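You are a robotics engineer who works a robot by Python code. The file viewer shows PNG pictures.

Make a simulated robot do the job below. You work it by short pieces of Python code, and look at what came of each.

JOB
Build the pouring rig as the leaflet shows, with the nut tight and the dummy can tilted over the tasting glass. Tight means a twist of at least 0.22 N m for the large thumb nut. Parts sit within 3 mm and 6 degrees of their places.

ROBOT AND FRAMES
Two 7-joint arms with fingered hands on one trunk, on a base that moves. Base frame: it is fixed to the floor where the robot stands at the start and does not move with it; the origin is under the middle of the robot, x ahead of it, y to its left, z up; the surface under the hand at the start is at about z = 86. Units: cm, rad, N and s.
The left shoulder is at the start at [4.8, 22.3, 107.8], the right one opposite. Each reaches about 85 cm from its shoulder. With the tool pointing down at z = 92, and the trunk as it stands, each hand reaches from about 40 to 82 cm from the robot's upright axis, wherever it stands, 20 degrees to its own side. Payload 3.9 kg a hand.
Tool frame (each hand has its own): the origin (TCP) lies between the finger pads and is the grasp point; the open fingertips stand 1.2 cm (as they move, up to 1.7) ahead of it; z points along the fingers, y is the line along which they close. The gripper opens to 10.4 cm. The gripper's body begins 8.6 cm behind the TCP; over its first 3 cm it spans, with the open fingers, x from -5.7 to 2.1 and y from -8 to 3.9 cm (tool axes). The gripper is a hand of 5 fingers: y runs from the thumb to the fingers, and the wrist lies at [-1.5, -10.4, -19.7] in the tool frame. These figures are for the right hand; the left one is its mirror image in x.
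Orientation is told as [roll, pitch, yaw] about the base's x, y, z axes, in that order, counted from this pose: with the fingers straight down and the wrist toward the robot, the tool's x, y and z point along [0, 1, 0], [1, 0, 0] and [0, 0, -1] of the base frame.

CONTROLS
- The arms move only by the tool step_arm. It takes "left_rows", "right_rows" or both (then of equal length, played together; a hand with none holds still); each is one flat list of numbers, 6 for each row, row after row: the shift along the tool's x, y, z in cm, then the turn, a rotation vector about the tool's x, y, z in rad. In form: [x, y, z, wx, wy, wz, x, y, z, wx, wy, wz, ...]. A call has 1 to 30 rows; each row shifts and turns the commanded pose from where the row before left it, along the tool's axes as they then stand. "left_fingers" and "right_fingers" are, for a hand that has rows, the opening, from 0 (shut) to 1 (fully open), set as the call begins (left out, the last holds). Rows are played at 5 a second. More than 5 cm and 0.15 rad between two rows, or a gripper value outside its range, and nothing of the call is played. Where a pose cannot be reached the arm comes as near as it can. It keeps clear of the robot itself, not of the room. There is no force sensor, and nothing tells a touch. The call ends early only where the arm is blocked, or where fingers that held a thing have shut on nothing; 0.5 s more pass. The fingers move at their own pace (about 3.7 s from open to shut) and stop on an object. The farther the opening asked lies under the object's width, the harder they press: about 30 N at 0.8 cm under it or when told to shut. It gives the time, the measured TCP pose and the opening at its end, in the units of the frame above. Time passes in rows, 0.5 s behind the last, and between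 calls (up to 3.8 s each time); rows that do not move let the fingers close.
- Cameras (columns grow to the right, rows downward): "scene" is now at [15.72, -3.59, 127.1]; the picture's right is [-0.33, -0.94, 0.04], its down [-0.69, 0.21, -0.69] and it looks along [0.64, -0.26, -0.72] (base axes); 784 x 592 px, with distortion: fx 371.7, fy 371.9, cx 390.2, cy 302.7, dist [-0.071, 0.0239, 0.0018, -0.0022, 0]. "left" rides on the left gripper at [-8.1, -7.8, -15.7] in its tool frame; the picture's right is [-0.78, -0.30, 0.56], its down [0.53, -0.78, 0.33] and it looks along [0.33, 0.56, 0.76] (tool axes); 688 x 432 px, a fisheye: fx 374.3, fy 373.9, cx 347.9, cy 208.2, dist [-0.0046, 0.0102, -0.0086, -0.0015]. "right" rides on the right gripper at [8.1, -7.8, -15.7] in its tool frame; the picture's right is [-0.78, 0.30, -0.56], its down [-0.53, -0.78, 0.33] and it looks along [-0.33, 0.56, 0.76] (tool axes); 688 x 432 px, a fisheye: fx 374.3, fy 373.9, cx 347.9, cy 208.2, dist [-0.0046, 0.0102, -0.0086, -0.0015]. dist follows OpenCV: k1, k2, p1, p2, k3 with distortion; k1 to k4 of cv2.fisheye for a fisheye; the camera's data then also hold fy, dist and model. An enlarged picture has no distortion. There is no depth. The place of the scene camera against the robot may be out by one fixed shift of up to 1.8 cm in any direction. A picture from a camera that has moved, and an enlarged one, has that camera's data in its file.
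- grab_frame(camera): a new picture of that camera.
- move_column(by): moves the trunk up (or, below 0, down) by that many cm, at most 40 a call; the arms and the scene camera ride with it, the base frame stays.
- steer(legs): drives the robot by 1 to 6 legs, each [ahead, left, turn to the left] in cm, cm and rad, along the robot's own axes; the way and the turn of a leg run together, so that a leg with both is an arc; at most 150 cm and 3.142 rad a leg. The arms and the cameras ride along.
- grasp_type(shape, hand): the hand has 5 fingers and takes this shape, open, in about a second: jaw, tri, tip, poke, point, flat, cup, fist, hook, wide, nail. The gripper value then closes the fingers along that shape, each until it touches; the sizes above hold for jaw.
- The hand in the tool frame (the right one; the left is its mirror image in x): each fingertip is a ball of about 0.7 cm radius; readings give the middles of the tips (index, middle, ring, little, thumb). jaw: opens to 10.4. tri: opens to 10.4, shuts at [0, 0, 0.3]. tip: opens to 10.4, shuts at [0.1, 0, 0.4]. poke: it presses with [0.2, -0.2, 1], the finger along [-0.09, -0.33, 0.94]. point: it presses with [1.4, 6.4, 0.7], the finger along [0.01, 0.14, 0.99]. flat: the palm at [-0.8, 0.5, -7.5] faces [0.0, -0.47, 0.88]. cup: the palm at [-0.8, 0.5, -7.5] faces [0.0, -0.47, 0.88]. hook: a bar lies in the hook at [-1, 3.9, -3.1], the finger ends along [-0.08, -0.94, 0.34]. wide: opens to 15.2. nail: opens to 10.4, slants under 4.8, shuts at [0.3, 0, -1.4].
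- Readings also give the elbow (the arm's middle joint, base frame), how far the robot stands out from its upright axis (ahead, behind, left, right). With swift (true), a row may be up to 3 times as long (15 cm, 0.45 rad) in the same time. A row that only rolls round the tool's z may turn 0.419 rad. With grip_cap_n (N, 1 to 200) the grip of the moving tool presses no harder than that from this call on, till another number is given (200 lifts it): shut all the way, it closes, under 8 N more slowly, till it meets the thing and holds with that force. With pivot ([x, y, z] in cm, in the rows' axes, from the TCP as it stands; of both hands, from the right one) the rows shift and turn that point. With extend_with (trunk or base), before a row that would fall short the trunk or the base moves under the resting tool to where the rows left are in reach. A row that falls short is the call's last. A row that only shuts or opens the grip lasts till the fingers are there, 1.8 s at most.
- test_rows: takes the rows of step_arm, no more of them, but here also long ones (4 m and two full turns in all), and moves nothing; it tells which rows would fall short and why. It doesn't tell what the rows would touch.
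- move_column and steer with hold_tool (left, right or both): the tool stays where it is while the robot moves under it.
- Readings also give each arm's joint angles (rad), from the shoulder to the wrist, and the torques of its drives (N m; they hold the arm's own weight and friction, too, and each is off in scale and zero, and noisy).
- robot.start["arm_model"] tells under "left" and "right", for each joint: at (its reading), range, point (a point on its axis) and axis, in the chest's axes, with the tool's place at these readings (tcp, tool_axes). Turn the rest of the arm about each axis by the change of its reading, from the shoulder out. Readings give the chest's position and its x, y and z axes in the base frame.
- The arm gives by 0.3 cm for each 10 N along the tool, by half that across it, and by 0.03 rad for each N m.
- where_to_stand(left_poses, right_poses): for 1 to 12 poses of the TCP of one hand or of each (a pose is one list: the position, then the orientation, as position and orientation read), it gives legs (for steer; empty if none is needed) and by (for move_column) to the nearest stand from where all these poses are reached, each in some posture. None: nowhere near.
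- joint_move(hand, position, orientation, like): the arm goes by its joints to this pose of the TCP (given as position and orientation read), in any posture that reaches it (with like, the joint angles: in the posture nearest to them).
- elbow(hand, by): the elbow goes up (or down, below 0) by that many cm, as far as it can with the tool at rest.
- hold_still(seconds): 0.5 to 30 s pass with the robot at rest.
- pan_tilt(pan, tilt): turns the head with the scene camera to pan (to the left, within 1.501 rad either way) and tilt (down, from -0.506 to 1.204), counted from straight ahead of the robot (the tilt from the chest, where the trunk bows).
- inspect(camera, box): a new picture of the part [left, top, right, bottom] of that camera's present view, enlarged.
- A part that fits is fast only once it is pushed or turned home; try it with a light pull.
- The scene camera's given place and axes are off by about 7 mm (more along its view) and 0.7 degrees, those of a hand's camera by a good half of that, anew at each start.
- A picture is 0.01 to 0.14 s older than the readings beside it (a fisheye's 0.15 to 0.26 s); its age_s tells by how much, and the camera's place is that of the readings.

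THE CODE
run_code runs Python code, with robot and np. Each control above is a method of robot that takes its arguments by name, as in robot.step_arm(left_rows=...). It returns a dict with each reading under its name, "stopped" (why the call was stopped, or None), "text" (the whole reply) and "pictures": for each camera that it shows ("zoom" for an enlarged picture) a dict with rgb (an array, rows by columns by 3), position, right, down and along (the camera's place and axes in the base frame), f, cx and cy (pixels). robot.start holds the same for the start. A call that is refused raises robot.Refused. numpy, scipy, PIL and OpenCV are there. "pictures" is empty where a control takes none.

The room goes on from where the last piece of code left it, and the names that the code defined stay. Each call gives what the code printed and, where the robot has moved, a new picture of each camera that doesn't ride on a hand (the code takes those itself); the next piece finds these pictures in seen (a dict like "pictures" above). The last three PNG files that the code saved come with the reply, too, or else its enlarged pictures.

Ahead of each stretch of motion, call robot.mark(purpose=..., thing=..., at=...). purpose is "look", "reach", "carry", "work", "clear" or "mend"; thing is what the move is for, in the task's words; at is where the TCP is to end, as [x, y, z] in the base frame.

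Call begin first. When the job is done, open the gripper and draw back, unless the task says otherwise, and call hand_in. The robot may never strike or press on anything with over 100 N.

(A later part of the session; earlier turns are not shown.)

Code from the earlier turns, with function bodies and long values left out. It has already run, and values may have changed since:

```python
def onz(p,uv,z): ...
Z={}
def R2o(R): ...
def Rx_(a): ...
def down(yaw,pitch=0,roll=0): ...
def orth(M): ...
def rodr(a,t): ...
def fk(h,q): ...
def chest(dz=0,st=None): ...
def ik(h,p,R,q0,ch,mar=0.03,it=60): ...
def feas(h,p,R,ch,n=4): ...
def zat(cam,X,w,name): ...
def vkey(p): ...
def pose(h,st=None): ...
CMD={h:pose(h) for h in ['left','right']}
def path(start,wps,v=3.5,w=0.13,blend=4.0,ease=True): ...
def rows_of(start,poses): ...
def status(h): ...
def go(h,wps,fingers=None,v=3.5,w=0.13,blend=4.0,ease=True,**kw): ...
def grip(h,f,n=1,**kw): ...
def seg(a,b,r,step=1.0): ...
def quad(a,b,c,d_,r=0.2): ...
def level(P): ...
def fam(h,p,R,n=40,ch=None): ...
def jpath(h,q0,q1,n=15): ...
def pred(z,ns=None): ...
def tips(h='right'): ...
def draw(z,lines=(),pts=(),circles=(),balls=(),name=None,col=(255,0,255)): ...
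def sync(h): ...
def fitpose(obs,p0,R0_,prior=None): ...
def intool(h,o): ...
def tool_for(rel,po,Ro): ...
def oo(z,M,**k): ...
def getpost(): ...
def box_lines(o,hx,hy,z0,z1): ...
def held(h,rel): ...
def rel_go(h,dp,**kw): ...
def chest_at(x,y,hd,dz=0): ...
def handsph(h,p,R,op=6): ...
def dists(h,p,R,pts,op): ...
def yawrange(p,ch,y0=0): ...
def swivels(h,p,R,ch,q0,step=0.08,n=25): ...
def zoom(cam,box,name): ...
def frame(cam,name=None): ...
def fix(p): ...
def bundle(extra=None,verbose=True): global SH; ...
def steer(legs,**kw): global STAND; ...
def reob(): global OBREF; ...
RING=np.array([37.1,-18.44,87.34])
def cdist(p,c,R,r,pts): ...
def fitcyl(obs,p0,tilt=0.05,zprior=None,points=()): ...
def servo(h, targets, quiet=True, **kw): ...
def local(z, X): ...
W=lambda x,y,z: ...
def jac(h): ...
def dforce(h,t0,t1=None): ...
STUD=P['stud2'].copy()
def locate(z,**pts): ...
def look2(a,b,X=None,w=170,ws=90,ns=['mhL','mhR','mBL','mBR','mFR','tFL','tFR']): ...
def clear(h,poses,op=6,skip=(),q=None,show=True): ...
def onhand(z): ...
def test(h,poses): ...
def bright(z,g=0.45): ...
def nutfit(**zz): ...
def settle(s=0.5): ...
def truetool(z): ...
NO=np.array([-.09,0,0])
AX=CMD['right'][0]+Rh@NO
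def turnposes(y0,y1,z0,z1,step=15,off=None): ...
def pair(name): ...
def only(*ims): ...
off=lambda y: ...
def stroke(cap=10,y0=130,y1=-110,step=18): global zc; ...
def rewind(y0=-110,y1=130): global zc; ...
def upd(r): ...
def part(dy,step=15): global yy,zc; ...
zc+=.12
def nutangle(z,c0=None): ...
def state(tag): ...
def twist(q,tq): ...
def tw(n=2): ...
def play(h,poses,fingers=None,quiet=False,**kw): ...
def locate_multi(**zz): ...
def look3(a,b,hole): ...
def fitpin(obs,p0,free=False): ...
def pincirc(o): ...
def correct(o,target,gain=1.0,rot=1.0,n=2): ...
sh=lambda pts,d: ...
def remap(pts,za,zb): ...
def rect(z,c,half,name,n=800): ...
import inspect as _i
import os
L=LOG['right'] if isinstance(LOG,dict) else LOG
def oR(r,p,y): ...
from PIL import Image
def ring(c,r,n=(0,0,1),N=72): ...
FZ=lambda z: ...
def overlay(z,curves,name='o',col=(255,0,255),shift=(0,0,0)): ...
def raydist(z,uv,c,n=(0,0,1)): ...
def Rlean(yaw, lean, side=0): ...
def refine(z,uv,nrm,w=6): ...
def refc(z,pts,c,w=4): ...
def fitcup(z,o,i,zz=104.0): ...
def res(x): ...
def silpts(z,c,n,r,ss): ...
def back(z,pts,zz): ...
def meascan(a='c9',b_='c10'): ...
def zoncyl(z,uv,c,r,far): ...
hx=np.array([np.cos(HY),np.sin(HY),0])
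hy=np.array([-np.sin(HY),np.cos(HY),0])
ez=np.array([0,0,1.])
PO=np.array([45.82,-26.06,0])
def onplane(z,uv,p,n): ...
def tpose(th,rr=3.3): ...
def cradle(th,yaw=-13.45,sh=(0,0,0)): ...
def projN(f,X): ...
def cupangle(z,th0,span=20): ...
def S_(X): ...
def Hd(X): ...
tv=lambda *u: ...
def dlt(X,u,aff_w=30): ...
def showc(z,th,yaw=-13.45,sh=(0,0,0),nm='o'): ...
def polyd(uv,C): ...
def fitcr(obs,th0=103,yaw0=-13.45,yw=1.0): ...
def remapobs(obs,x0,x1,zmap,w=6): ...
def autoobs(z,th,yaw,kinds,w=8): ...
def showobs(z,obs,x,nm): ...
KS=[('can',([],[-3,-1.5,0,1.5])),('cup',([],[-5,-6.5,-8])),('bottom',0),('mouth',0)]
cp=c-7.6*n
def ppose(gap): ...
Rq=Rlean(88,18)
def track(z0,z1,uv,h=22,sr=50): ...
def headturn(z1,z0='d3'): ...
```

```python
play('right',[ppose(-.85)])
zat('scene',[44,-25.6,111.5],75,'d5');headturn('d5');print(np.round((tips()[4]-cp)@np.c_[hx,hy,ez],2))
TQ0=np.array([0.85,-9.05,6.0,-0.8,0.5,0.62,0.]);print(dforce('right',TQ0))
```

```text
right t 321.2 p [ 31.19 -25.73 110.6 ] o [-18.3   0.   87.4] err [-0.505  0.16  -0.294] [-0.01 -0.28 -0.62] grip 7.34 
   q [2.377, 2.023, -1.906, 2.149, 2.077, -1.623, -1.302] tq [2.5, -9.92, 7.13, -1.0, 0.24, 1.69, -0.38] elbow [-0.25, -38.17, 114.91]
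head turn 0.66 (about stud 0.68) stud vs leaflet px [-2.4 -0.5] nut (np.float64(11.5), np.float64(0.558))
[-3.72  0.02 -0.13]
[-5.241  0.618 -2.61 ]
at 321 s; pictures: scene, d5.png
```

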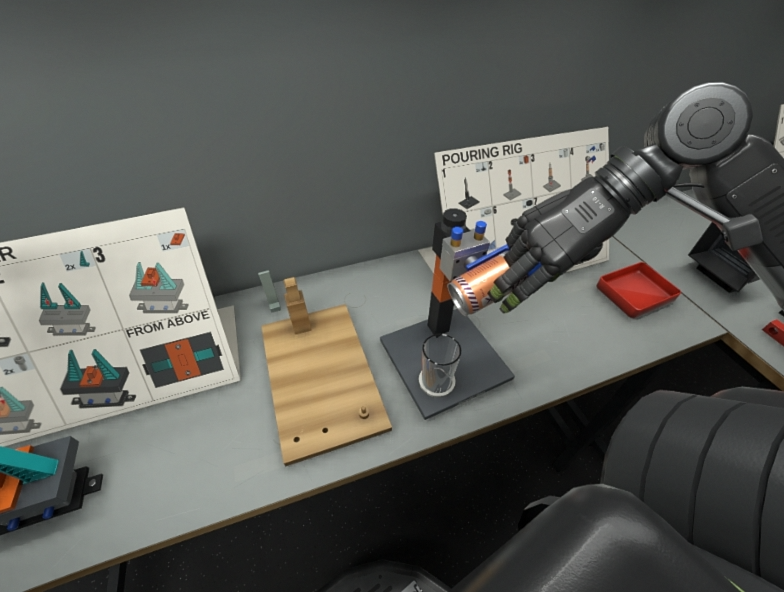

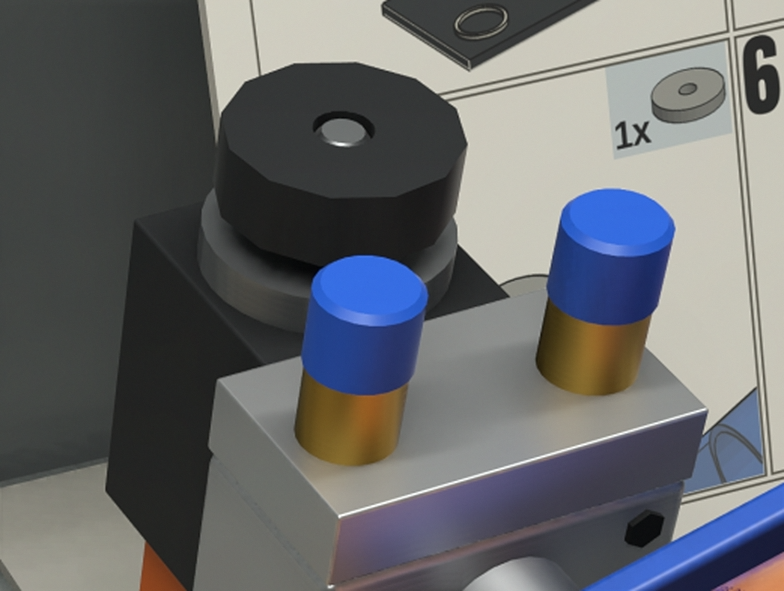

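```python
settle(2.0)
zat('scene',[44,-25.6,111.5],75,'d5');headturn('d5');print(dforce('right',TQ0))
```

```text
right t 323.2 p [ 31.22 -25.81 110.57] o [-18.3  -0.1  87.1] err [-0.475  0.08  -0.324] [ 0.05 -0.28 -0.91] grip 7.36 
   q [2.375, 2.025, -1.906, 2.149, 2.073, -1.621, -1.299] tq [2.8, -10.38, 6.98, -0.87, 0.29, 1.99, -0.53] elbow [-0.18, -38.27, 115.06]
head turn 1.54 (about stud 1.58) stud vs leaflet px [-3.9 -1. ] nut (np.float64(12.1), np.float64(0.556))
[-7.143 -0.338 -2.147]
at 323 s; pictures: scene, d5.png
```

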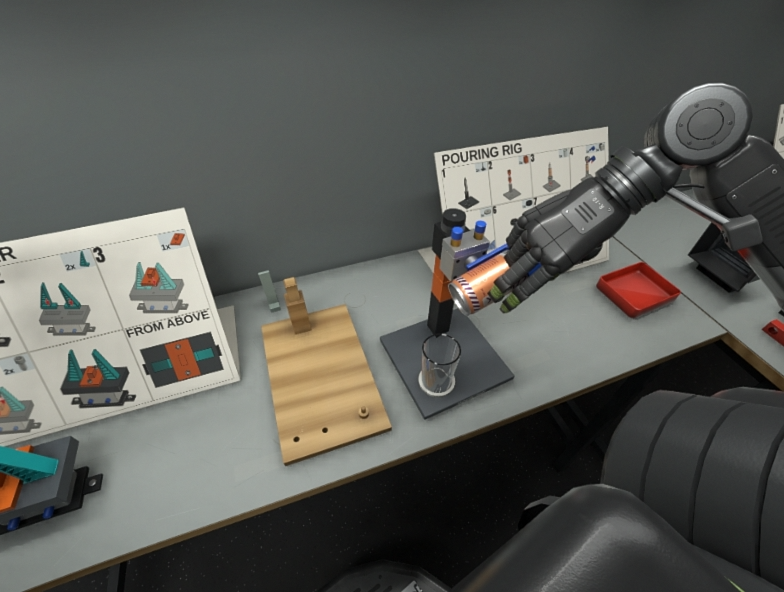

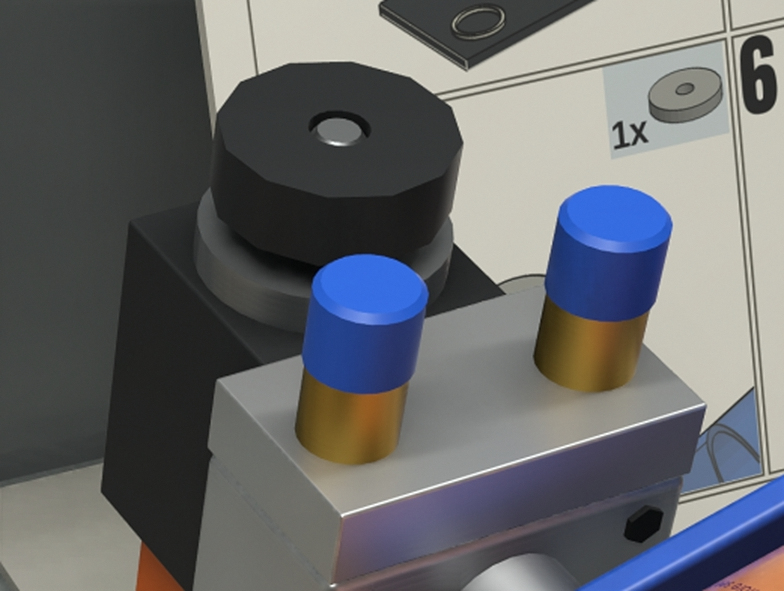

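```python
pb=ppose(1.5)[0]
pe=pb+[0,-3,7.5]
robot.mark(purpose='clear',thing='head of the pouring rig',at=pe.tolist())
ps=path(CMD['right'],[(pb+[0,0,.5],Rq),(pe,Rq)],v=2.2,blend=1.5)
play('right',ps)
zat('scene',[44,-25.6,111.5],75,'d5');headturn('d5')
zat('scene',[39,-23,103],300,'d6')
for nm,u,zz in[('plate BL',(173,390),87.33),('plate FR',(518,493),87.33),('text',(408,547),87.33),('ring',(300,530),87.6),('post foot',(318,392),87.33),('board',(85,308),87.26),('stain',(108,297),86),('tray',(742,240),88),('leafletfoot',(272,168),86)]:
    try:
        v=track('c1','d6',u,24,20); print(nm,np.round(v-u,1),np.round(onz(FZ('d6'),v,zz)-onz(FZ('c1'),u,zz),2))
    except Exception as e: print(nm,e)
for z in Z:
    if z[0] in 'nq' or z in('st','tmp_a','tmp_b','p0a','p0b','p1a','p1b','p2a','p2b','poa','pob','c1'):
        try: print(z,np.round(Z[z]['position'],0),np.round(nutangle(z)[:2],2))
        except Exception as e: pass
```

```text
right t 324.9 p [ 29.35 -28.45 118.22] o [-18.3  -0.1  87.8] err [-0.059 -0.107 -0.174] [ 0.05 -0.34 -0.17] grip 7.23 
   q [2.419, 1.936, -1.679, 2.03, 2.229, -1.831, -1.208] tq [1.17, -10.2, 5.72, -1.33, 0.49, 0.47, -0.02] elbow [1.84, -39.27, 117.06]
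head turn 1.65 (about stud 1.69) stud vs leaflet px [ 2.9 -1. ] nut (np.float64(12.3), np.float64(0.563))
plate BL [-0.3 -0.9] [ 0.01 -0.01  0.  ]
plate FR [ 0.1 -0.8] [ 0.01 -0.    0.  ]
text [ 0.2 -0.8] [ 0.01 -0.02  0.  ]
ring [-0.5 -0.7] [0.02 0.02 0.  ]
post foot [-0.1 -1. ] [ 0.01 -0.01  0.  ]
board [-0.5 -0.8] [-0.01  0.01 -0.  ]
stain [-0.5 -1. ] [ 0.02 -0.    0.  ]
tray [ 0.5 -1. ] [0.   0.01 0.  ]
leafletfoot [-0.1 -1. ] [-0. -0.  0.]
n1 [ 45.  27. 106.] [3.7 0. ]
n2 [ 15.   9. 144.] [10.  0.]
n3 [ 45.  26. 103.] [0.3 0. ]
n4 [ 45.  27. 103.] [0. 0.]
n5 [ 36. -31. 131.] [9.1  0.15]
n6 [ 15.   8. 144.] [24.2  0.2]
n7 [ 35. -31. 130.] [27.6   0.21]
n8 [ 15.   8. 144.] [27.6   0.24]
n9 [ 35. -31. 130.] [27.4  0.2]
n10 [ 15.   8. 144.] [28.3   0.24]
n11 [ 35. -31. 130.] [26.2  0.2]
n12 [ 15.   8. 144.] [24.7   0.25]
n13 [ 35. -31. 130.] [29.1   0.16]
n14 [ 15.   8. 144.] [26.1   0.22]
n15 [ 35. -31. 129.] [28.5   0.39]
n16 [ 15.   8. 144.] [27.2   0.38]
tmp_a [ 51. -16. 129.] [10.4   0.54]
tmp_b [ 15.   9. 144.] [15.8   0.32]
p0a [ 45. -37. 129.] [27.7   0.39]
p0b [ 15.   8. 144.] [22.4   0.25]
p1a [ 51. -16. 129.] [10.4   0.54]
p1b [ 15.   9. 144.] [15.8   0.32]
p2a [ 44. -37. 129.] [26.7   0.48]
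p2b [ 15.   8. 144.] [23.8   0.23]
poa [ 56. -22. 128.] [29.1   0.51]
pob [ 15.   9. 144.] [29.5   0.49]
n17 [ 56. -22. 128.] [29.3   0.43]
n18 [ 15.   8. 144.] [28.7   0.41]
st [ 15.   8. 144.] [1.8  0.19]
q1 [ 31.   8. 109.] [20.  0.]
q2 [ 15.   9. 144.] [23.2  0. ]
q3 [ 30.   4. 105.] [10.  0.]
q4 [ 30.   4. 109.] [10.  0.]
q5 [ 32. -34. 131.] [13.    0.19]
q6 [ 15.   8. 144.] [11.8   0.56]
q7 [ 15.   8. 144.] [18.7   0.14]
q8 [ 32. -22. 131.] [2.6  0.15]
q9 [ 15.   8. 144.] [8.7  0.37]
q10 [ 30. -24. 129.] [18.1   0.15]
q11 [ 14.   8. 144.] [10.6   0.46]
c1 [ 14.   8. 144.] [7.8 0.5]
at 325 s; pictures: scene, d5.png, d6.png
```

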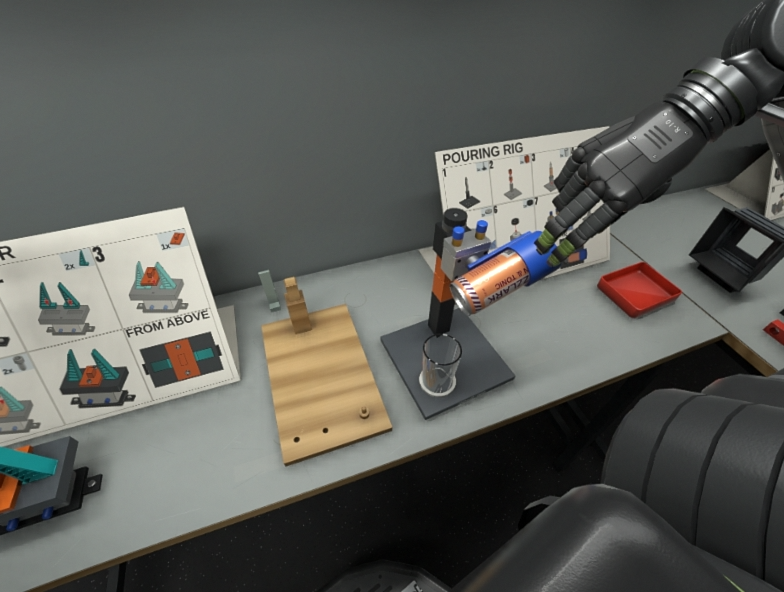

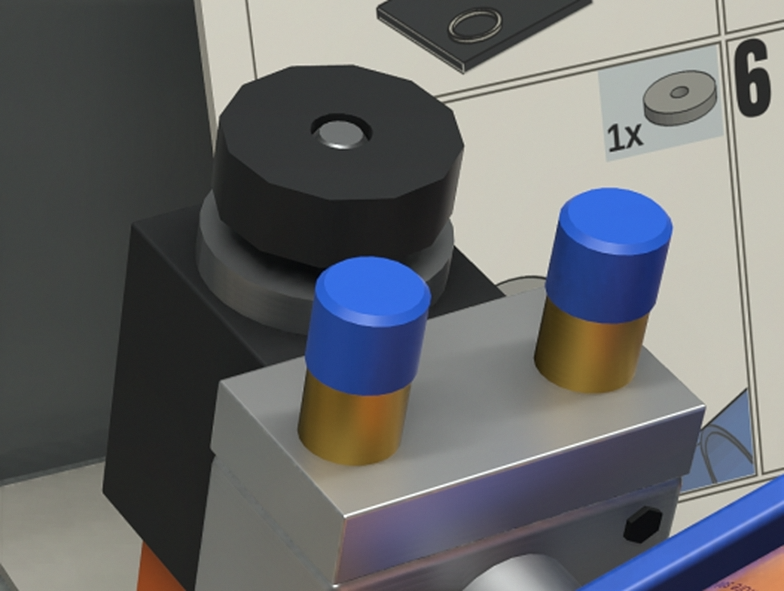

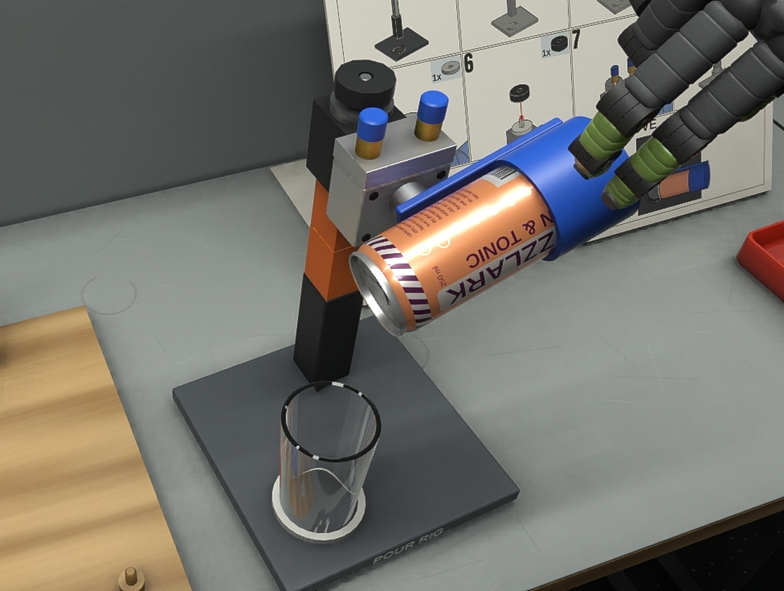

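```python
for e in L[:50]:
    t,q,tq,g=e; r=fk('right',np.array(q))
    print(round(t,1), np.round(r[0],1), np.round(np.degrees(R2o(r[1])),1), g, np.round(twist(np.array(q),np.array(tq)),3), np.round(tq[4:],2))
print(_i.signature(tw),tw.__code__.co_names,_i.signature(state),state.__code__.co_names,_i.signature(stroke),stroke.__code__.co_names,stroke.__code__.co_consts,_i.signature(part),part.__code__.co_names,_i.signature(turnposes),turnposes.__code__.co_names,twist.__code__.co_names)
print(len(os.listdir('pics')),sorted(os.listdir('pics'))[:10])
```

```text
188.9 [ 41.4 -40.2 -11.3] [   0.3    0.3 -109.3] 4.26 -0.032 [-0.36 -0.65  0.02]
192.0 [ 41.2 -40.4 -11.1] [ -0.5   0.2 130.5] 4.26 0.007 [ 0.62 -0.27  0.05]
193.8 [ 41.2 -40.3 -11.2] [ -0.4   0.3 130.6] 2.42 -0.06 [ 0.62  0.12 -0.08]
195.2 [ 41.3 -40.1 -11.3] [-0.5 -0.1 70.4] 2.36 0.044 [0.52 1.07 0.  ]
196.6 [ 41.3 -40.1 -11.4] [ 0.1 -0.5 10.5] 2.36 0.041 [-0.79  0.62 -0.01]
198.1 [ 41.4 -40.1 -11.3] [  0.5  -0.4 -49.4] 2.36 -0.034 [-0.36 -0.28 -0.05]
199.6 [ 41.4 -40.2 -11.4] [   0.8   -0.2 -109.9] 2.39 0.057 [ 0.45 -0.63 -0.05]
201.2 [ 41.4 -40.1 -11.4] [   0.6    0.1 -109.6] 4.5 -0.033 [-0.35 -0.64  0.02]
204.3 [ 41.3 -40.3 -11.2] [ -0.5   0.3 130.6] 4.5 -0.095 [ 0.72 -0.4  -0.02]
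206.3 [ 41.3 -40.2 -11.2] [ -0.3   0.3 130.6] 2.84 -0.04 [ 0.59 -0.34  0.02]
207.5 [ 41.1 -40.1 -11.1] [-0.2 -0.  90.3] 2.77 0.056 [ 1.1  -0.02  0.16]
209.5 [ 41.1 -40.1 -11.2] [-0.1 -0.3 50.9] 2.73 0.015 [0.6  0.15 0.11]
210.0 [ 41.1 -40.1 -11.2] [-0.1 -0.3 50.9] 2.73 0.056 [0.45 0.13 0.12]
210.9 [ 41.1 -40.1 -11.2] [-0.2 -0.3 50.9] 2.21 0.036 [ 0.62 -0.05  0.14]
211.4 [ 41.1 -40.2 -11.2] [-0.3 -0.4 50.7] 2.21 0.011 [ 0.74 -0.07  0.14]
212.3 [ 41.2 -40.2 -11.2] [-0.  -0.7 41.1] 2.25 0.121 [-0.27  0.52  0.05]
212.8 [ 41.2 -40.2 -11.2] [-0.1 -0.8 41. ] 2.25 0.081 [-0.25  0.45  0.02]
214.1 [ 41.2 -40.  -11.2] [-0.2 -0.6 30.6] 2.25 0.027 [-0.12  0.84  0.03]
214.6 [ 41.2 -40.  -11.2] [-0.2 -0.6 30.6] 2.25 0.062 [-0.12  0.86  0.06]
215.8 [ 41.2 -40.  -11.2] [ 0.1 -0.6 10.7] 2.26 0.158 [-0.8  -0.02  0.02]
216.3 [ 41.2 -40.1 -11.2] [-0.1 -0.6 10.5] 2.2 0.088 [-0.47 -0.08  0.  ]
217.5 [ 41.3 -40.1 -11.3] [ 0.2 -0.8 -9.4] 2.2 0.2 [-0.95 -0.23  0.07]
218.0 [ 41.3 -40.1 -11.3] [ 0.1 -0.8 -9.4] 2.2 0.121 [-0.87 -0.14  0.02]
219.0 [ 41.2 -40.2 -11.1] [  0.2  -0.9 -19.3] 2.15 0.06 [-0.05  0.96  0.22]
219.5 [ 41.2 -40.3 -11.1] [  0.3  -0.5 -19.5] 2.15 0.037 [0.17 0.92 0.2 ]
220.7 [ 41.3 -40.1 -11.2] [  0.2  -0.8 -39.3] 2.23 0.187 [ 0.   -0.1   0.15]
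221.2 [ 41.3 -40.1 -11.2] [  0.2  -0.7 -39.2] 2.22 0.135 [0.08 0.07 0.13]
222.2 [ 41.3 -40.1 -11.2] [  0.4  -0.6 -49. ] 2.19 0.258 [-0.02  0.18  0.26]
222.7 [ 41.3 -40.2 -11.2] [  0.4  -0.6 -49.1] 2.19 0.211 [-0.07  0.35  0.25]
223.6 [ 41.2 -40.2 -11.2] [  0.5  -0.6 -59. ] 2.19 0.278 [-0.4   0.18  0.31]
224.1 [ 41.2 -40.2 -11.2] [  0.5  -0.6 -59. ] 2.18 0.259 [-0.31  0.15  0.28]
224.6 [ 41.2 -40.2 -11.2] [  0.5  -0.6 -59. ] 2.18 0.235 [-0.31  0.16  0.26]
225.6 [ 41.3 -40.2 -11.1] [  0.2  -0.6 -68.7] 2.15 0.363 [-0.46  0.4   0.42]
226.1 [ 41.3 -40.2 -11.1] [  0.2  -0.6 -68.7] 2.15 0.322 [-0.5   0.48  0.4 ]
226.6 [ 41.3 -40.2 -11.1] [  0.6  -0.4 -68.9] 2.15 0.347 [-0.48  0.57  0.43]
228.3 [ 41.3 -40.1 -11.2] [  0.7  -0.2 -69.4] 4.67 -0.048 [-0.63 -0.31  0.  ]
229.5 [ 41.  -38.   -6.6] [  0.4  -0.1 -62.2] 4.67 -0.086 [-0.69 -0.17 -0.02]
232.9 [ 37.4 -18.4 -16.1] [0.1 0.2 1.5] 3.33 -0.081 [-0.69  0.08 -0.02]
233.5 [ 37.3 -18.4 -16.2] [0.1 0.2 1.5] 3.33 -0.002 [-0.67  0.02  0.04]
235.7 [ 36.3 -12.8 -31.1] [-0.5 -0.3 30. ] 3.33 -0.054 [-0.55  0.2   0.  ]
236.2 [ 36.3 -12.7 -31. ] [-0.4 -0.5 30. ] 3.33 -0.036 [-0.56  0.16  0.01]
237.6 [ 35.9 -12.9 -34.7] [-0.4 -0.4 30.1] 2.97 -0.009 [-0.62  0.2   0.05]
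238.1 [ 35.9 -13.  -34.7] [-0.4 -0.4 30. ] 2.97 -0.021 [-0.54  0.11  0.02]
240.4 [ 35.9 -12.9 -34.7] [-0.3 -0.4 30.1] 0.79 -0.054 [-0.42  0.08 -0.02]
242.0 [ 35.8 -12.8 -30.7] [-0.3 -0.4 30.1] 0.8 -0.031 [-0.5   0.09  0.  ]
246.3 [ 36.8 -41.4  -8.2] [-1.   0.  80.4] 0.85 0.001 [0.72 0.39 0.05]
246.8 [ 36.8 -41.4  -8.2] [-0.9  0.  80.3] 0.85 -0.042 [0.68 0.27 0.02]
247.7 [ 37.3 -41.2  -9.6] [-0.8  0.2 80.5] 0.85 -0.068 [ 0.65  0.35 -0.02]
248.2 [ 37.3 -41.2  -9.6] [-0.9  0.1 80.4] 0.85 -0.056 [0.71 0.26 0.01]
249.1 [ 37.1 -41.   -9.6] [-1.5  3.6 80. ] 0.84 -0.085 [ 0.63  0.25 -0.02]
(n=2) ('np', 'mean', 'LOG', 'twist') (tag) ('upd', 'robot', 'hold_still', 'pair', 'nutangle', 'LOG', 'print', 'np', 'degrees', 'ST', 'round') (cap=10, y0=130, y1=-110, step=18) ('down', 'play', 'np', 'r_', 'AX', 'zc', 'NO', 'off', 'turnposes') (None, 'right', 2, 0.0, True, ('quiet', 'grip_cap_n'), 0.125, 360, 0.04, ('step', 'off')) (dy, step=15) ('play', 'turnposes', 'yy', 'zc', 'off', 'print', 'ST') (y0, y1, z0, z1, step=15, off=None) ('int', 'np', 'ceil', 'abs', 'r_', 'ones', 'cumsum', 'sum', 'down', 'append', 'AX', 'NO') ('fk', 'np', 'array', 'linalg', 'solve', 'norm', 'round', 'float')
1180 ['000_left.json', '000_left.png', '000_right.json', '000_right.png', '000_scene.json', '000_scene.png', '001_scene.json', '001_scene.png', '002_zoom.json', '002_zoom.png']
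at 325 s; pictures: none, as the robot has not moved
```

```python
import json,glob
fs=sorted(glob.glob('pics/*_zoom.json'))
j=json.load(open(fs[-1]));print({k:(v if not isinstance(v,list) or len(v)<6 else '..') for k,v in j.items()}); print({k:type(v).__name__ for k,v in Z['p1a'].items()}, {k:v for k,v in Z['p1a'].items() if isinstance(v,(str,int,float,tuple))})
cand=[]
for f_ in fs:
    j=json.load(open(f_)); p_=np.array(j['position'])
    if 126<p_[2]<132 and np.linalg.norm(p_[:2]-PO[:2])<13: cand.append((f_,j))
for f_,j in cand[-32:]:
    z=dict(Z['p1a']); z.update({k:(np.array(v) if isinstance(v,list) else v) for k,v in j.items() if k in z}); z['rgb']=np.array(Image.open(f_[:-4]+'png').convert('RGB'))
    Z['tmpx']=z; p_=np.array(j['position'])
    try: print(f_,round(np.degrees(np.arctan2(*(p_[:2]-PO[:2])[::-1]))-134,1),np.round(nutangle('tmpx')[:2],2))
    except Exception as e: print(f_,e)
```

```text
{'position': [14.52, 8.45, 143.86], 'right': [-0.5843, -0.8115, 0.0018], 'down': [-0.586, 0.4203, -0.6928], 'along': [0.5615, -0.4059, -0.7211], 'f': 944.1, 'cx': 197.7, 'cy': 302.6, 'age_s': 0.03}
{'position': 'ndarray', 'right': 'ndarray', 'down': 'ndarray', 'along': 'ndarray', 'f': 'float', 'cx': 'float', 'cy': 'float', 'age_s': 'float', 'rgb': 'ndarray', 'cam': 'str', 'stand': 'int'} {'f': 1151.8, 'cx': 336.4, 'cy': 59.3, 'age_s': 0.225, 'cam': 'right', 'stand': 2}
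pics/391_zoom.json -110.5 [27.    0.48]
pics/394_zoom.json -110.6 [27.4   0.53]
pics/399_zoom.json -110.6 [25.2   0.46]
pics/403_zoom.json -110.3 [25.3   0.53]
pics/408_zoom.json -110.9 [28.8   0.47]
pics/411_zoom.json -110.4 [29.1   0.51]
pics/416_zoom.json -111.1 [29.7   0.47]
pics/420_zoom.json -111.1 [29.4   0.47]
pics/426_zoom.json -230.8 [0.   0.37]
pics/429_zoom.json -289.8 [29.2   0.41]
pics/432_zoom.json 9.8 [0.3  0.45]
pics/436_zoom.json -50.2 [2.   0.42]
pics/439_zoom.json -110.4 [29.4   0.46]
pics/445_zoom.json -229.8 [27.7   0.39]
pics/448_zoom.json -269.8 [24.    0.44]
pics/451_zoom.json -308.8 [18.5   0.43]
pics/455_zoom.json -308.8 [17.4   0.44]
pics/459_zoom.json -309.1 [16.7   0.37]
pics/463_zoom.json 41.5 [8.6  0.39]
pics/467_zoom.json 30.5 [27.8   0.37]
pics/469_zoom.json 30.5 [28.    0.37]
pics/474_zoom.json 10.8 [10.    0.41]
pics/478_zoom.json -9.1 [24.2   0.38]
pics/482_zoom.json -18.5 [12.9   0.39]
pics/486_zoom.json -39.0 [13.4  0.4]
pics/490_zoom.json -48.3 [29.5   0.37]
pics/492_zoom.json -48.3 [29.5   0.37]
pics/497_zoom.json -58.3 [19.3   0.35]
pics/500_zoom.json -58.3 [19.3   0.35]
pics/504_zoom.json -68.3 [10.2   0.41]
pics/507_zoom.json -68.4 [10.5   0.41]
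pics/513_zoom.json -69.2 [10.4   0.54]
at 325 s; pictures: none, as the robot has not moved
```

```python
zat('scene',[36,-24.5,107],150,'c15')
obs=autoobs('c15',105.5,-11.8,[('can',([],[-3,-1.5,0,1.5])),('cup',([],[-4.7,-5.3])),('mouth',0)],6)
x_=fitcr(obs,105,-11.77,yw=20);showobs('c15',obs,x_,'o1')
print(AX,zc,NO,off, CMD['right'][0])
for y0,y1 in((85,75),(55,45)):
    print([(np.round(p_,2),np.round(np.degrees(R2o(R_)),1)) for p_,R_ in turnposes(y0,y1,zc,zc,off=off)])
```

```text
tilt 108.3 yaw -11.77 mouth s 4.82 [ 0.02 -0.01 -0.02] sd [0.47 0.05 0.1 ]
[-0.7 -0.4 -0.4 -0.6  0.6  0.7 -1.2  0.9  0.3 -0.3 -1.1 -0.5  0.5  0.9  1.6 -0.7 -0.9  0.2 -0.1 -0.2  0. ]
[ 45.808 -26.312 113.448] 113.29351415735087 [-0.09  0.    0.  ] <function <lambda> at 0x7f1f15dd3920> [ 29.409 -28.343 118.394]
[(array([ 45.71, -26.32, 113.29]), array([ 0.,  0., 80.])), (array([ 45.72, -26.3 , 113.29]), array([ 0.,  0., 75.]))]
[(array([ 45.74, -26.25, 113.29]), array([ 0.,  0., 50.])), (array([ 45.74, -26.25, 113.29]), array([ 0.,  0., 45.]))]
at 325 s; pictures: c15.png, o1.png
```

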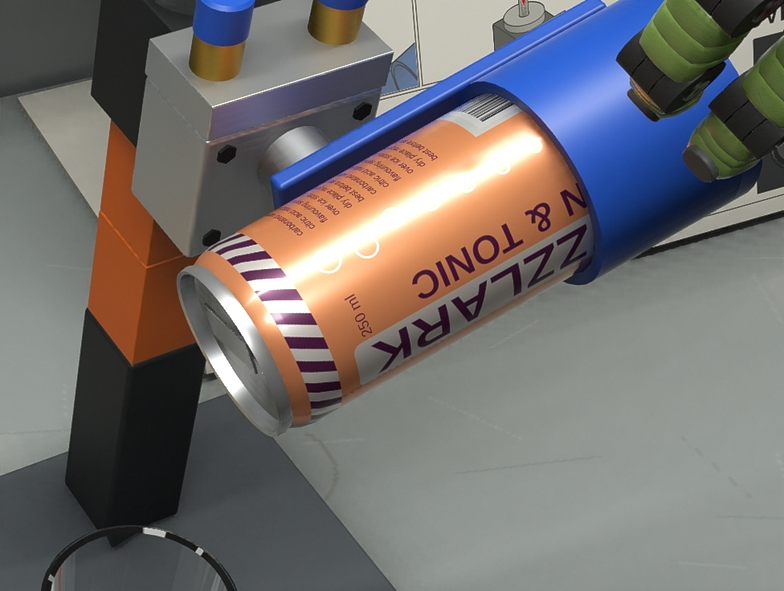

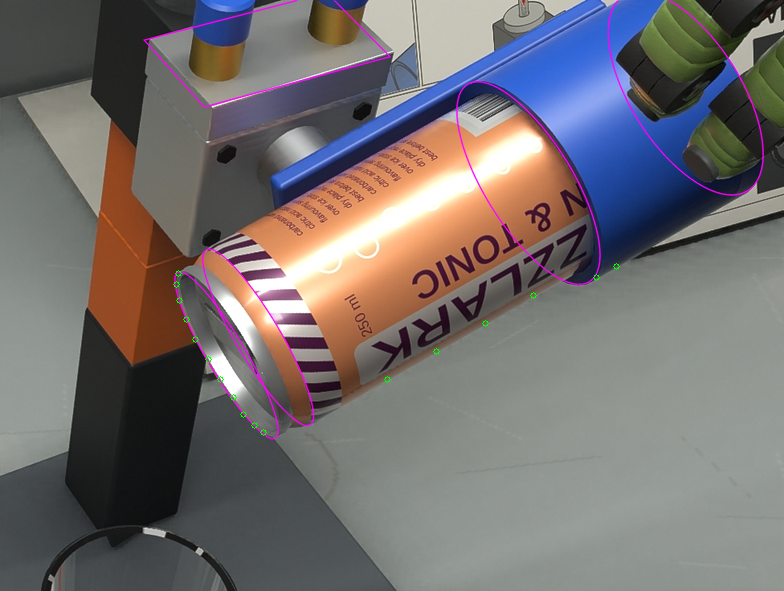

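```python
g0=turnposes(95,85,zc,zc,off=off)[-1]
robot.mark(purpose='mend',thing='large thumb nut',at=g0[0].tolist())
ps=path(CMD['right'],[(g0[0]+[0,0,4.5],g0[1]),g0],v=2.6,blend=2.5)
play('right',ps,fingers=0.42)
TWs=lambda: round(twist(np.array(L[-1][1]),np.array(L[-1][2])),3)
print('free',TWs())
e=pose('right')[0]-g0[0]
zat('scene',[44,-25.6,111.5],75,'d5'); zat('right',STUD,150,'d1'); print(nutangle('d1')[:2],e)
```

```text
right t 328.1 p [ 45.81 -26.36 113.04] o [-0.2 -0.1 84.9] err [ 0.095 -0.019 -0.254] [ 0.04 -0.23 -0.09] grip 4.33 
   q [2.114, 1.349, -1.965, 1.531, 2.299, -1.529, -1.293] tq [10.76, -6.24, 7.83, -1.4, 0.68, 0.07, -0.03] elbow [16.38, -39.65, 128.89]
free -0.106
(np.float64(12.0), np.float64(0.547)) [ 0.095 -0.019 -0.254]
at 328 s; pictures: scene, d5.png, d1.png
```

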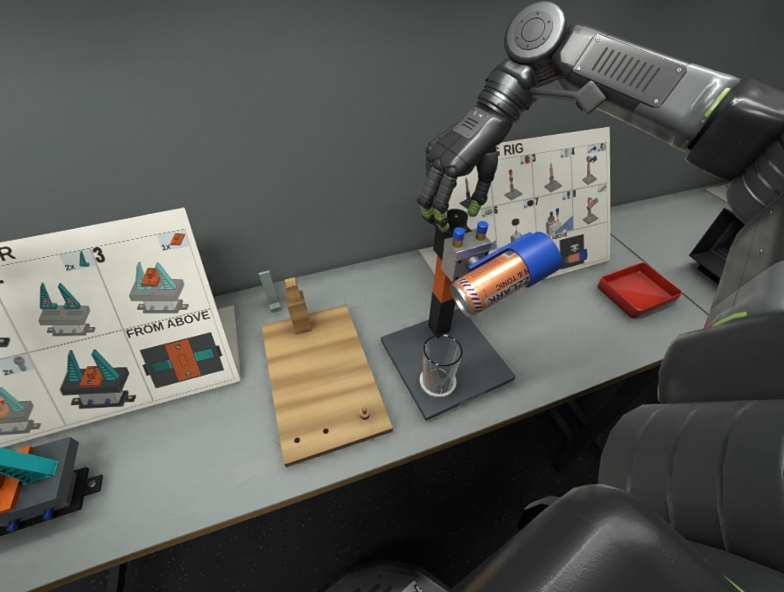

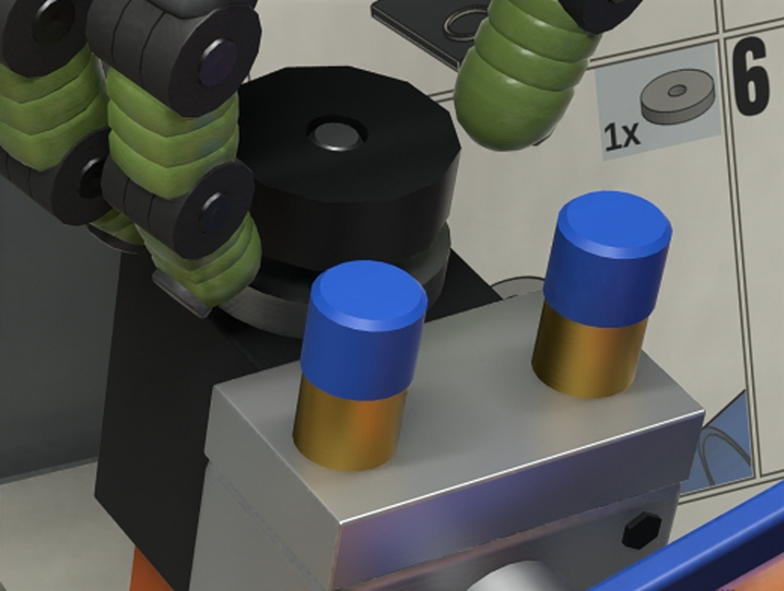

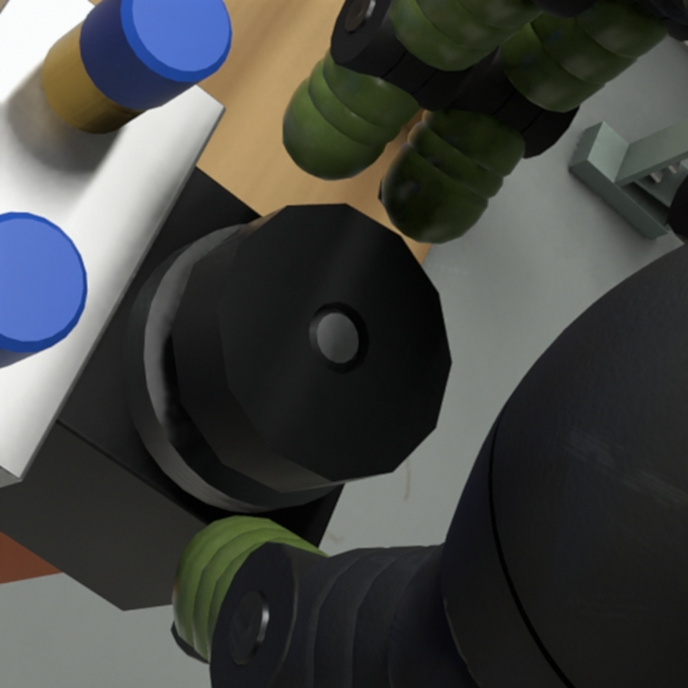

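```python
robot.mark(purpose='work',thing='large thumb nut',at=g0[0].tolist())
grip('right',0.0,1,grip_cap_n=28); print('gripped',TWs())
y=85
for dy in(12,10,9,7):
    play('right',turnposes(y,y-dy,zc,zc,off=off),quiet=True); y-=dy
    zat('right',STUD,150,'d1'); tt=TWs(); print(y,L[-1][0],'twist',tt,'j7',L[-1][2][6],'grip',L[-1][3],'nut',np.round(nutangle('d1')[:2],2))
    if tt>0.46: break
play('right',[CMD['right']]*2,fingers=0.42); print('free',TWs())
zat('scene',[44,-25.6,111.5],75,'d5'); zat('right',STUD,150,'d1'); print(nutangle('d1')[:2])
```

```text
right t 329.7 p [ 45.66 -26.32 113.01] o [-0.1 -0.1 85. ] err [-0.055  0.021 -0.284] [ 0.05 -0.12  0.03] grip 2.41 
   q [2.114, 1.351, -1.965, 1.534, 2.299, -1.529, -1.293] tq [10.39, -6.94, 8.31, -1.51, 0.97, 0.57, 0.02] elbow [16.38, -39.65, 128.89]
gripped -0.007
73 330.6 twist 0.065 j7 0.02 grip 2.22 nut [11.2   0.41]
63 331.5 twist 0.274 j7 0.24 grip 2.16 nut [9.2  0.41]
54 332.3 twist 0.388 j7 0.5 grip 2.16 nut [7.9  0.39]
47 333.0 twist 0.397 j7 0.53 grip 2.16 nut [28.7   0.39]
right t 334.8 p [ 45.66 -26.18 113.02] o [-0.2 -0.4 47.2] err [-0.082  0.07  -0.274] [ 0.14 -0.44  0.21] grip 4.48 
   q [2.152, 1.552, -1.897, 1.817, 1.983, -1.251, -0.571] tq [7.7, -7.51, 7.85, -1.15, 0.38, 0.58, 0.01] elbow [10.72, -40.68, 125.64]
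free -0.045
(np.float64(0.5), np.float64(0.509))
at 335 s; pictures: scene, d5.png, d1.png
```

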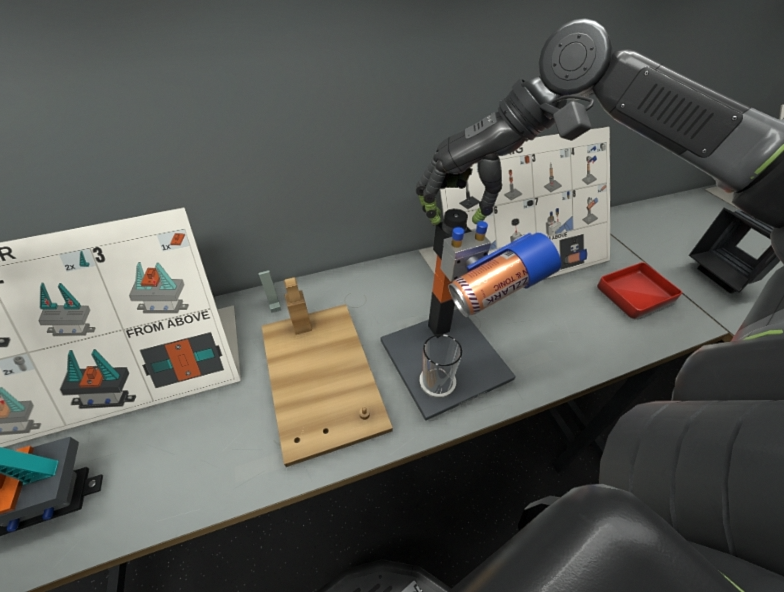

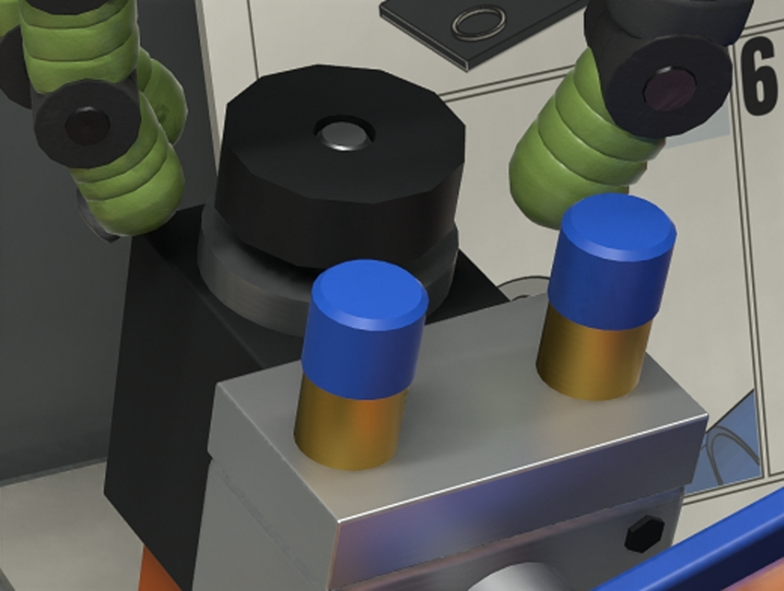

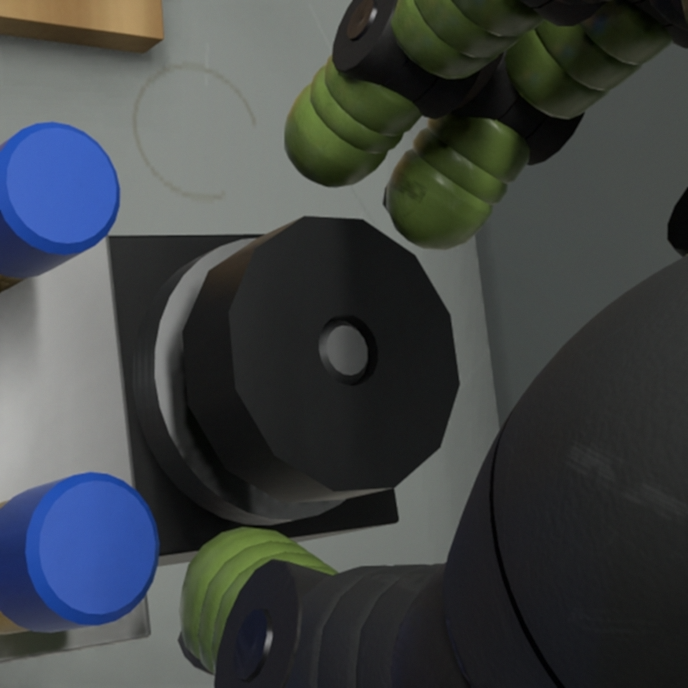

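```python
ht=headturn('d5')
zat('scene',[36,-25,107.5],160,'c15')
obs=autoobs('c15',108,-13.45+ht,KS,6)
x_=fitcr(obs,108,-13.45+ht,yw=5);showobs('c15',obs,x_,'o1')
print('hub point in stand frame',S_(cradle(x_[0],x_[1],x_[3:6])[0]))
print('stud',S_(onz(FZ('d5'),(345,135),112.98)))
```

```text
head turn 1.28 (about stud 0.48) stud vs leaflet px [-38.5  14.2] nut (np.float64(1.2), np.float64(0.588))
tilt 107.0 yaw -12.94 mouth s 4.85 [ 0.02 -0.03  0.02] sd [0.38 0.18 0.03]
[-0.9 -0.5 -0.3 -0.1  0.1  3.  -0.7 -0.5  0.1  0.5  0.1  0.   0.1  0.1 -0.4 -0.2 -1.   0.5  0.5  0.5 -1.2 -0.1  0.6  1.   1.1 -0.8 -1.3  0.2 -0.3
  0.2  0.1]
hub point in stand frame [ -9.859   0.224 108.324]
stud [  0.003  -0.058 112.98 ]
at 335 s; pictures: c15.png, o1.png
```

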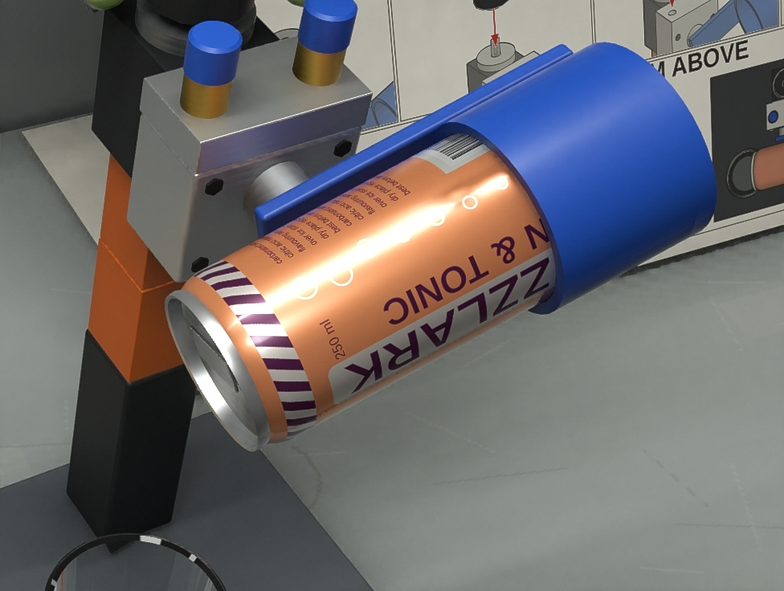

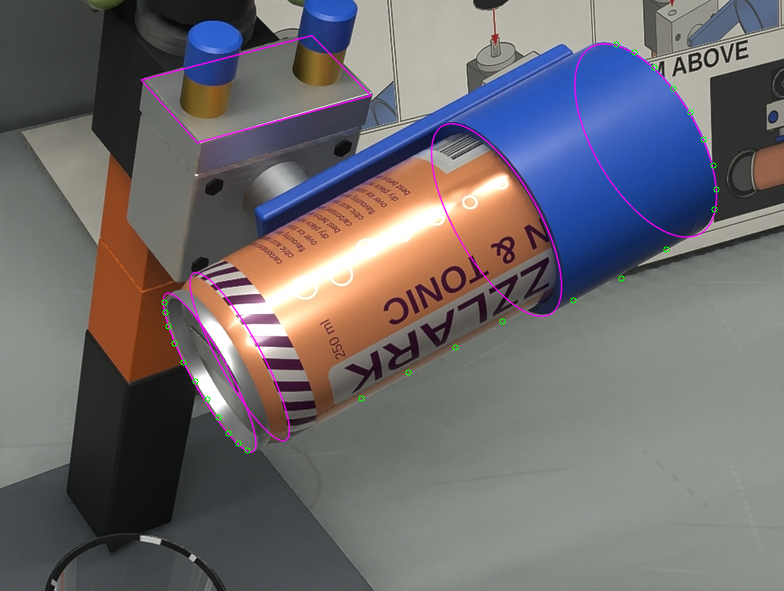

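```python
pc_,Rc_=CMD['right']; pe=np.array([43.,-30.,127.])
robot.mark(purpose='clear',thing='large thumb nut',at=pe.tolist())
play('right',path(CMD['right'],[(pc_+[0,0,5],Rc_),(pe,Rc_)],v=2.6,blend=2.5))
Z['e0']=Z['c15']
zat('scene',[36,-25,107.5],160,'c15')
obs=autoobs('c15',107,-12.95,KS,6)
x_=fitcr(obs,107,-12.95,yw=5)
c,n=cradle(x_[0],x_[1]); lip=c+4.85*n+2.5*np.cross(hx,n)*np.sign(-np.cross(hx,n)[2])
print('mouth',c+4.85*n,'lower lip',lip,'glass',RING,'mouth off glass axis',np.linalg.norm((c+4.85*n)[:2]-np.array(RING)[:2]))
zat('scene',[44,-25.6,111.5],75,'d5');print(nutangle('d5')[:2])
zat('scene',[37.1,-18.44,91],130,'e2'); zat('scene',[39,-23,102],310,'e1')
```

```text
right t 336.8 p [ 42.92 -29.8  126.83] o [-0.2 -0.4 47.2] err [-0.08  0.2  -0.17] [ 0.14 -0.44  0.21] grip 4.48 
   q [2.449, 1.452, -1.817, 1.588, 2.077, -1.642, -0.534] tq [7.97, -10.58, 7.03, -1.58, 0.35, 0.52, -0.01] elbow [12.34, -40.33, 128.87]
tilt 107.0 yaw -12.90 mouth s 4.86 [ 0.03 -0.02  0.02] sd [0.42 0.19 0.03]
[-0.6 -0.4 -0.2  0.   0.2 -1.2  7.1 -1.2  0.1  0.2 -0.  -0.  -0.2  4.9 -0.5 -0.4 -1.   0.6  0.5  0.6 -1.6 -0.1  0.6  0.9  1.  -0.7 -1.4  0.3 -0.2
  0.2  0.2]
mouth [ 37.184 -19.467 106.882] lower lip [ 37.014 -20.178 104.491] glass [ 37.1  -18.44  87.34] mouth off glass axis 1.0305353823158594
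(np.float64(0.6), np.float64(0.588))
at 337 s; pictures: scene, d5.png, e2.png, e1.png
```

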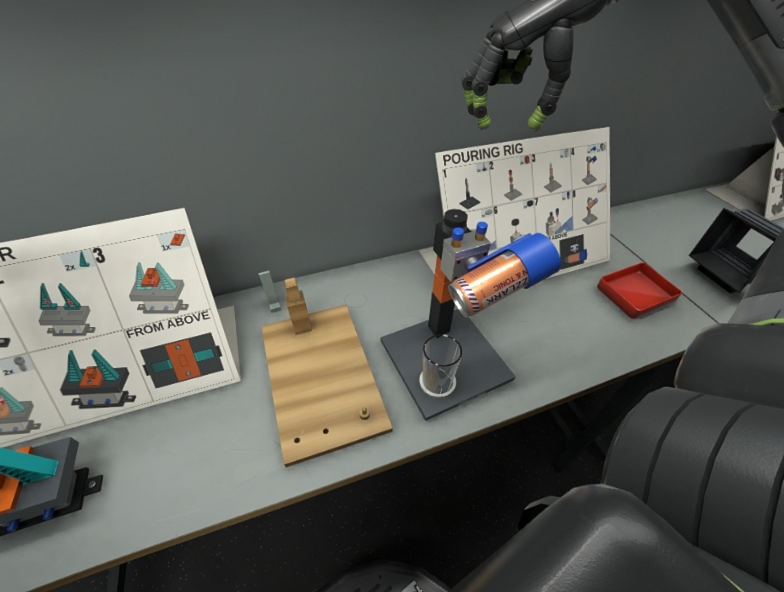

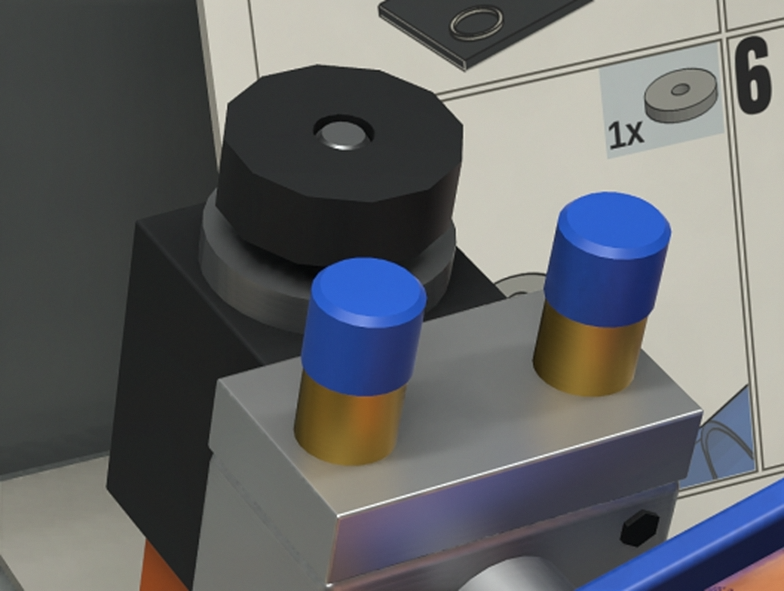

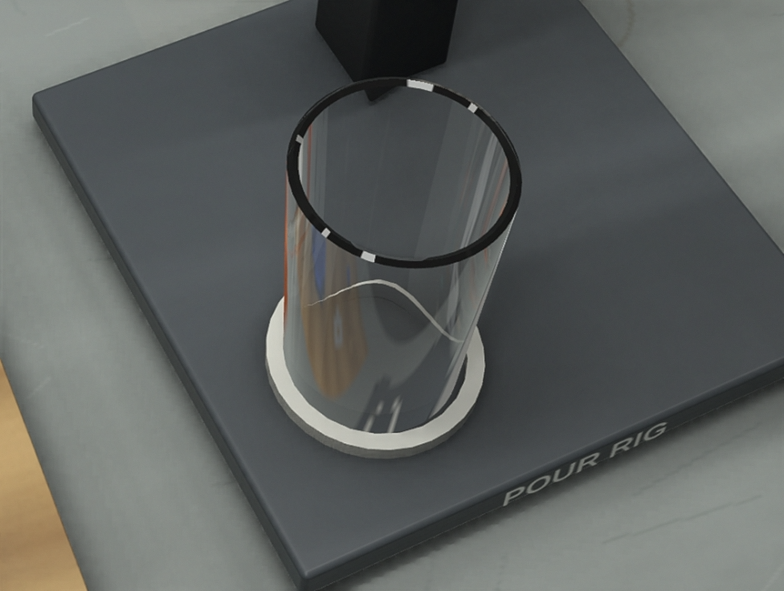

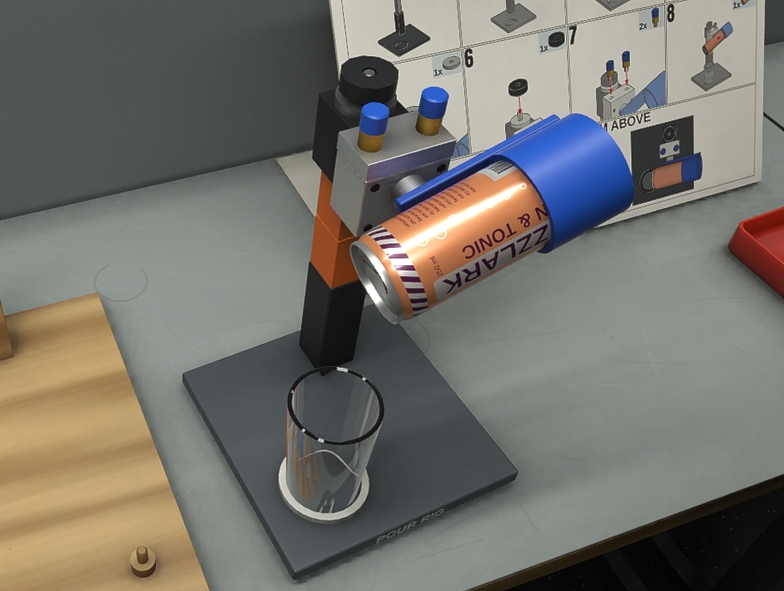

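```python
settle(3.0)
zat('scene',[36,-25,107.5],160,'e3')
for nm,u in[('block',(203,141)),('cup end',(590,55)),('mouth',(255,430)),('label',(400,308))]:
    print(nm,np.round(track('e0','e3',u,24,20)-u,2))
x_=fitcr(autoobs('e3',107,-12.95,KS,6),107,-12.95,yw=5)
frame('scene','e4')
```

```text
right t 339.8 p [ 42.92 -29.79 126.83] o [-0.2 -0.4 47.2] err [-0.08  0.21 -0.17] [ 0.14 -0.44  0.21] grip 4.48 
   q [2.449, 1.452, -1.815, 1.588, 2.075, -1.642, -0.532] tq [7.66, -10.42, 6.89, -1.44, 0.38, 0.59, 0.0] elbow [12.34, -40.33, 128.87]
block [-1.39 -3.31]
cup end [-0.37 -3.46]
mouth [-0.7  -3.96]
label [-0.75 -3.57]
tilt 106.9 yaw -12.90 mouth s 4.86 [ 0.03 -0.02  0.02] sd [0.42 0.19 0.03]
[-0.5 -0.2 -0.2 -0.   0.3 -1.6  7.  -1.4  0.1  0.2 -0.1 -0.1 -0.   4.8 -0.4 -0.5 -0.9  0.7  0.4  0.6 -1.3 -0.2  0.4  0.8  1.1 -0.6 -1.3  0.3 -0.2
  0.2  0.3]
at 340 s; pictures: scene, e3.png, e4.png
```

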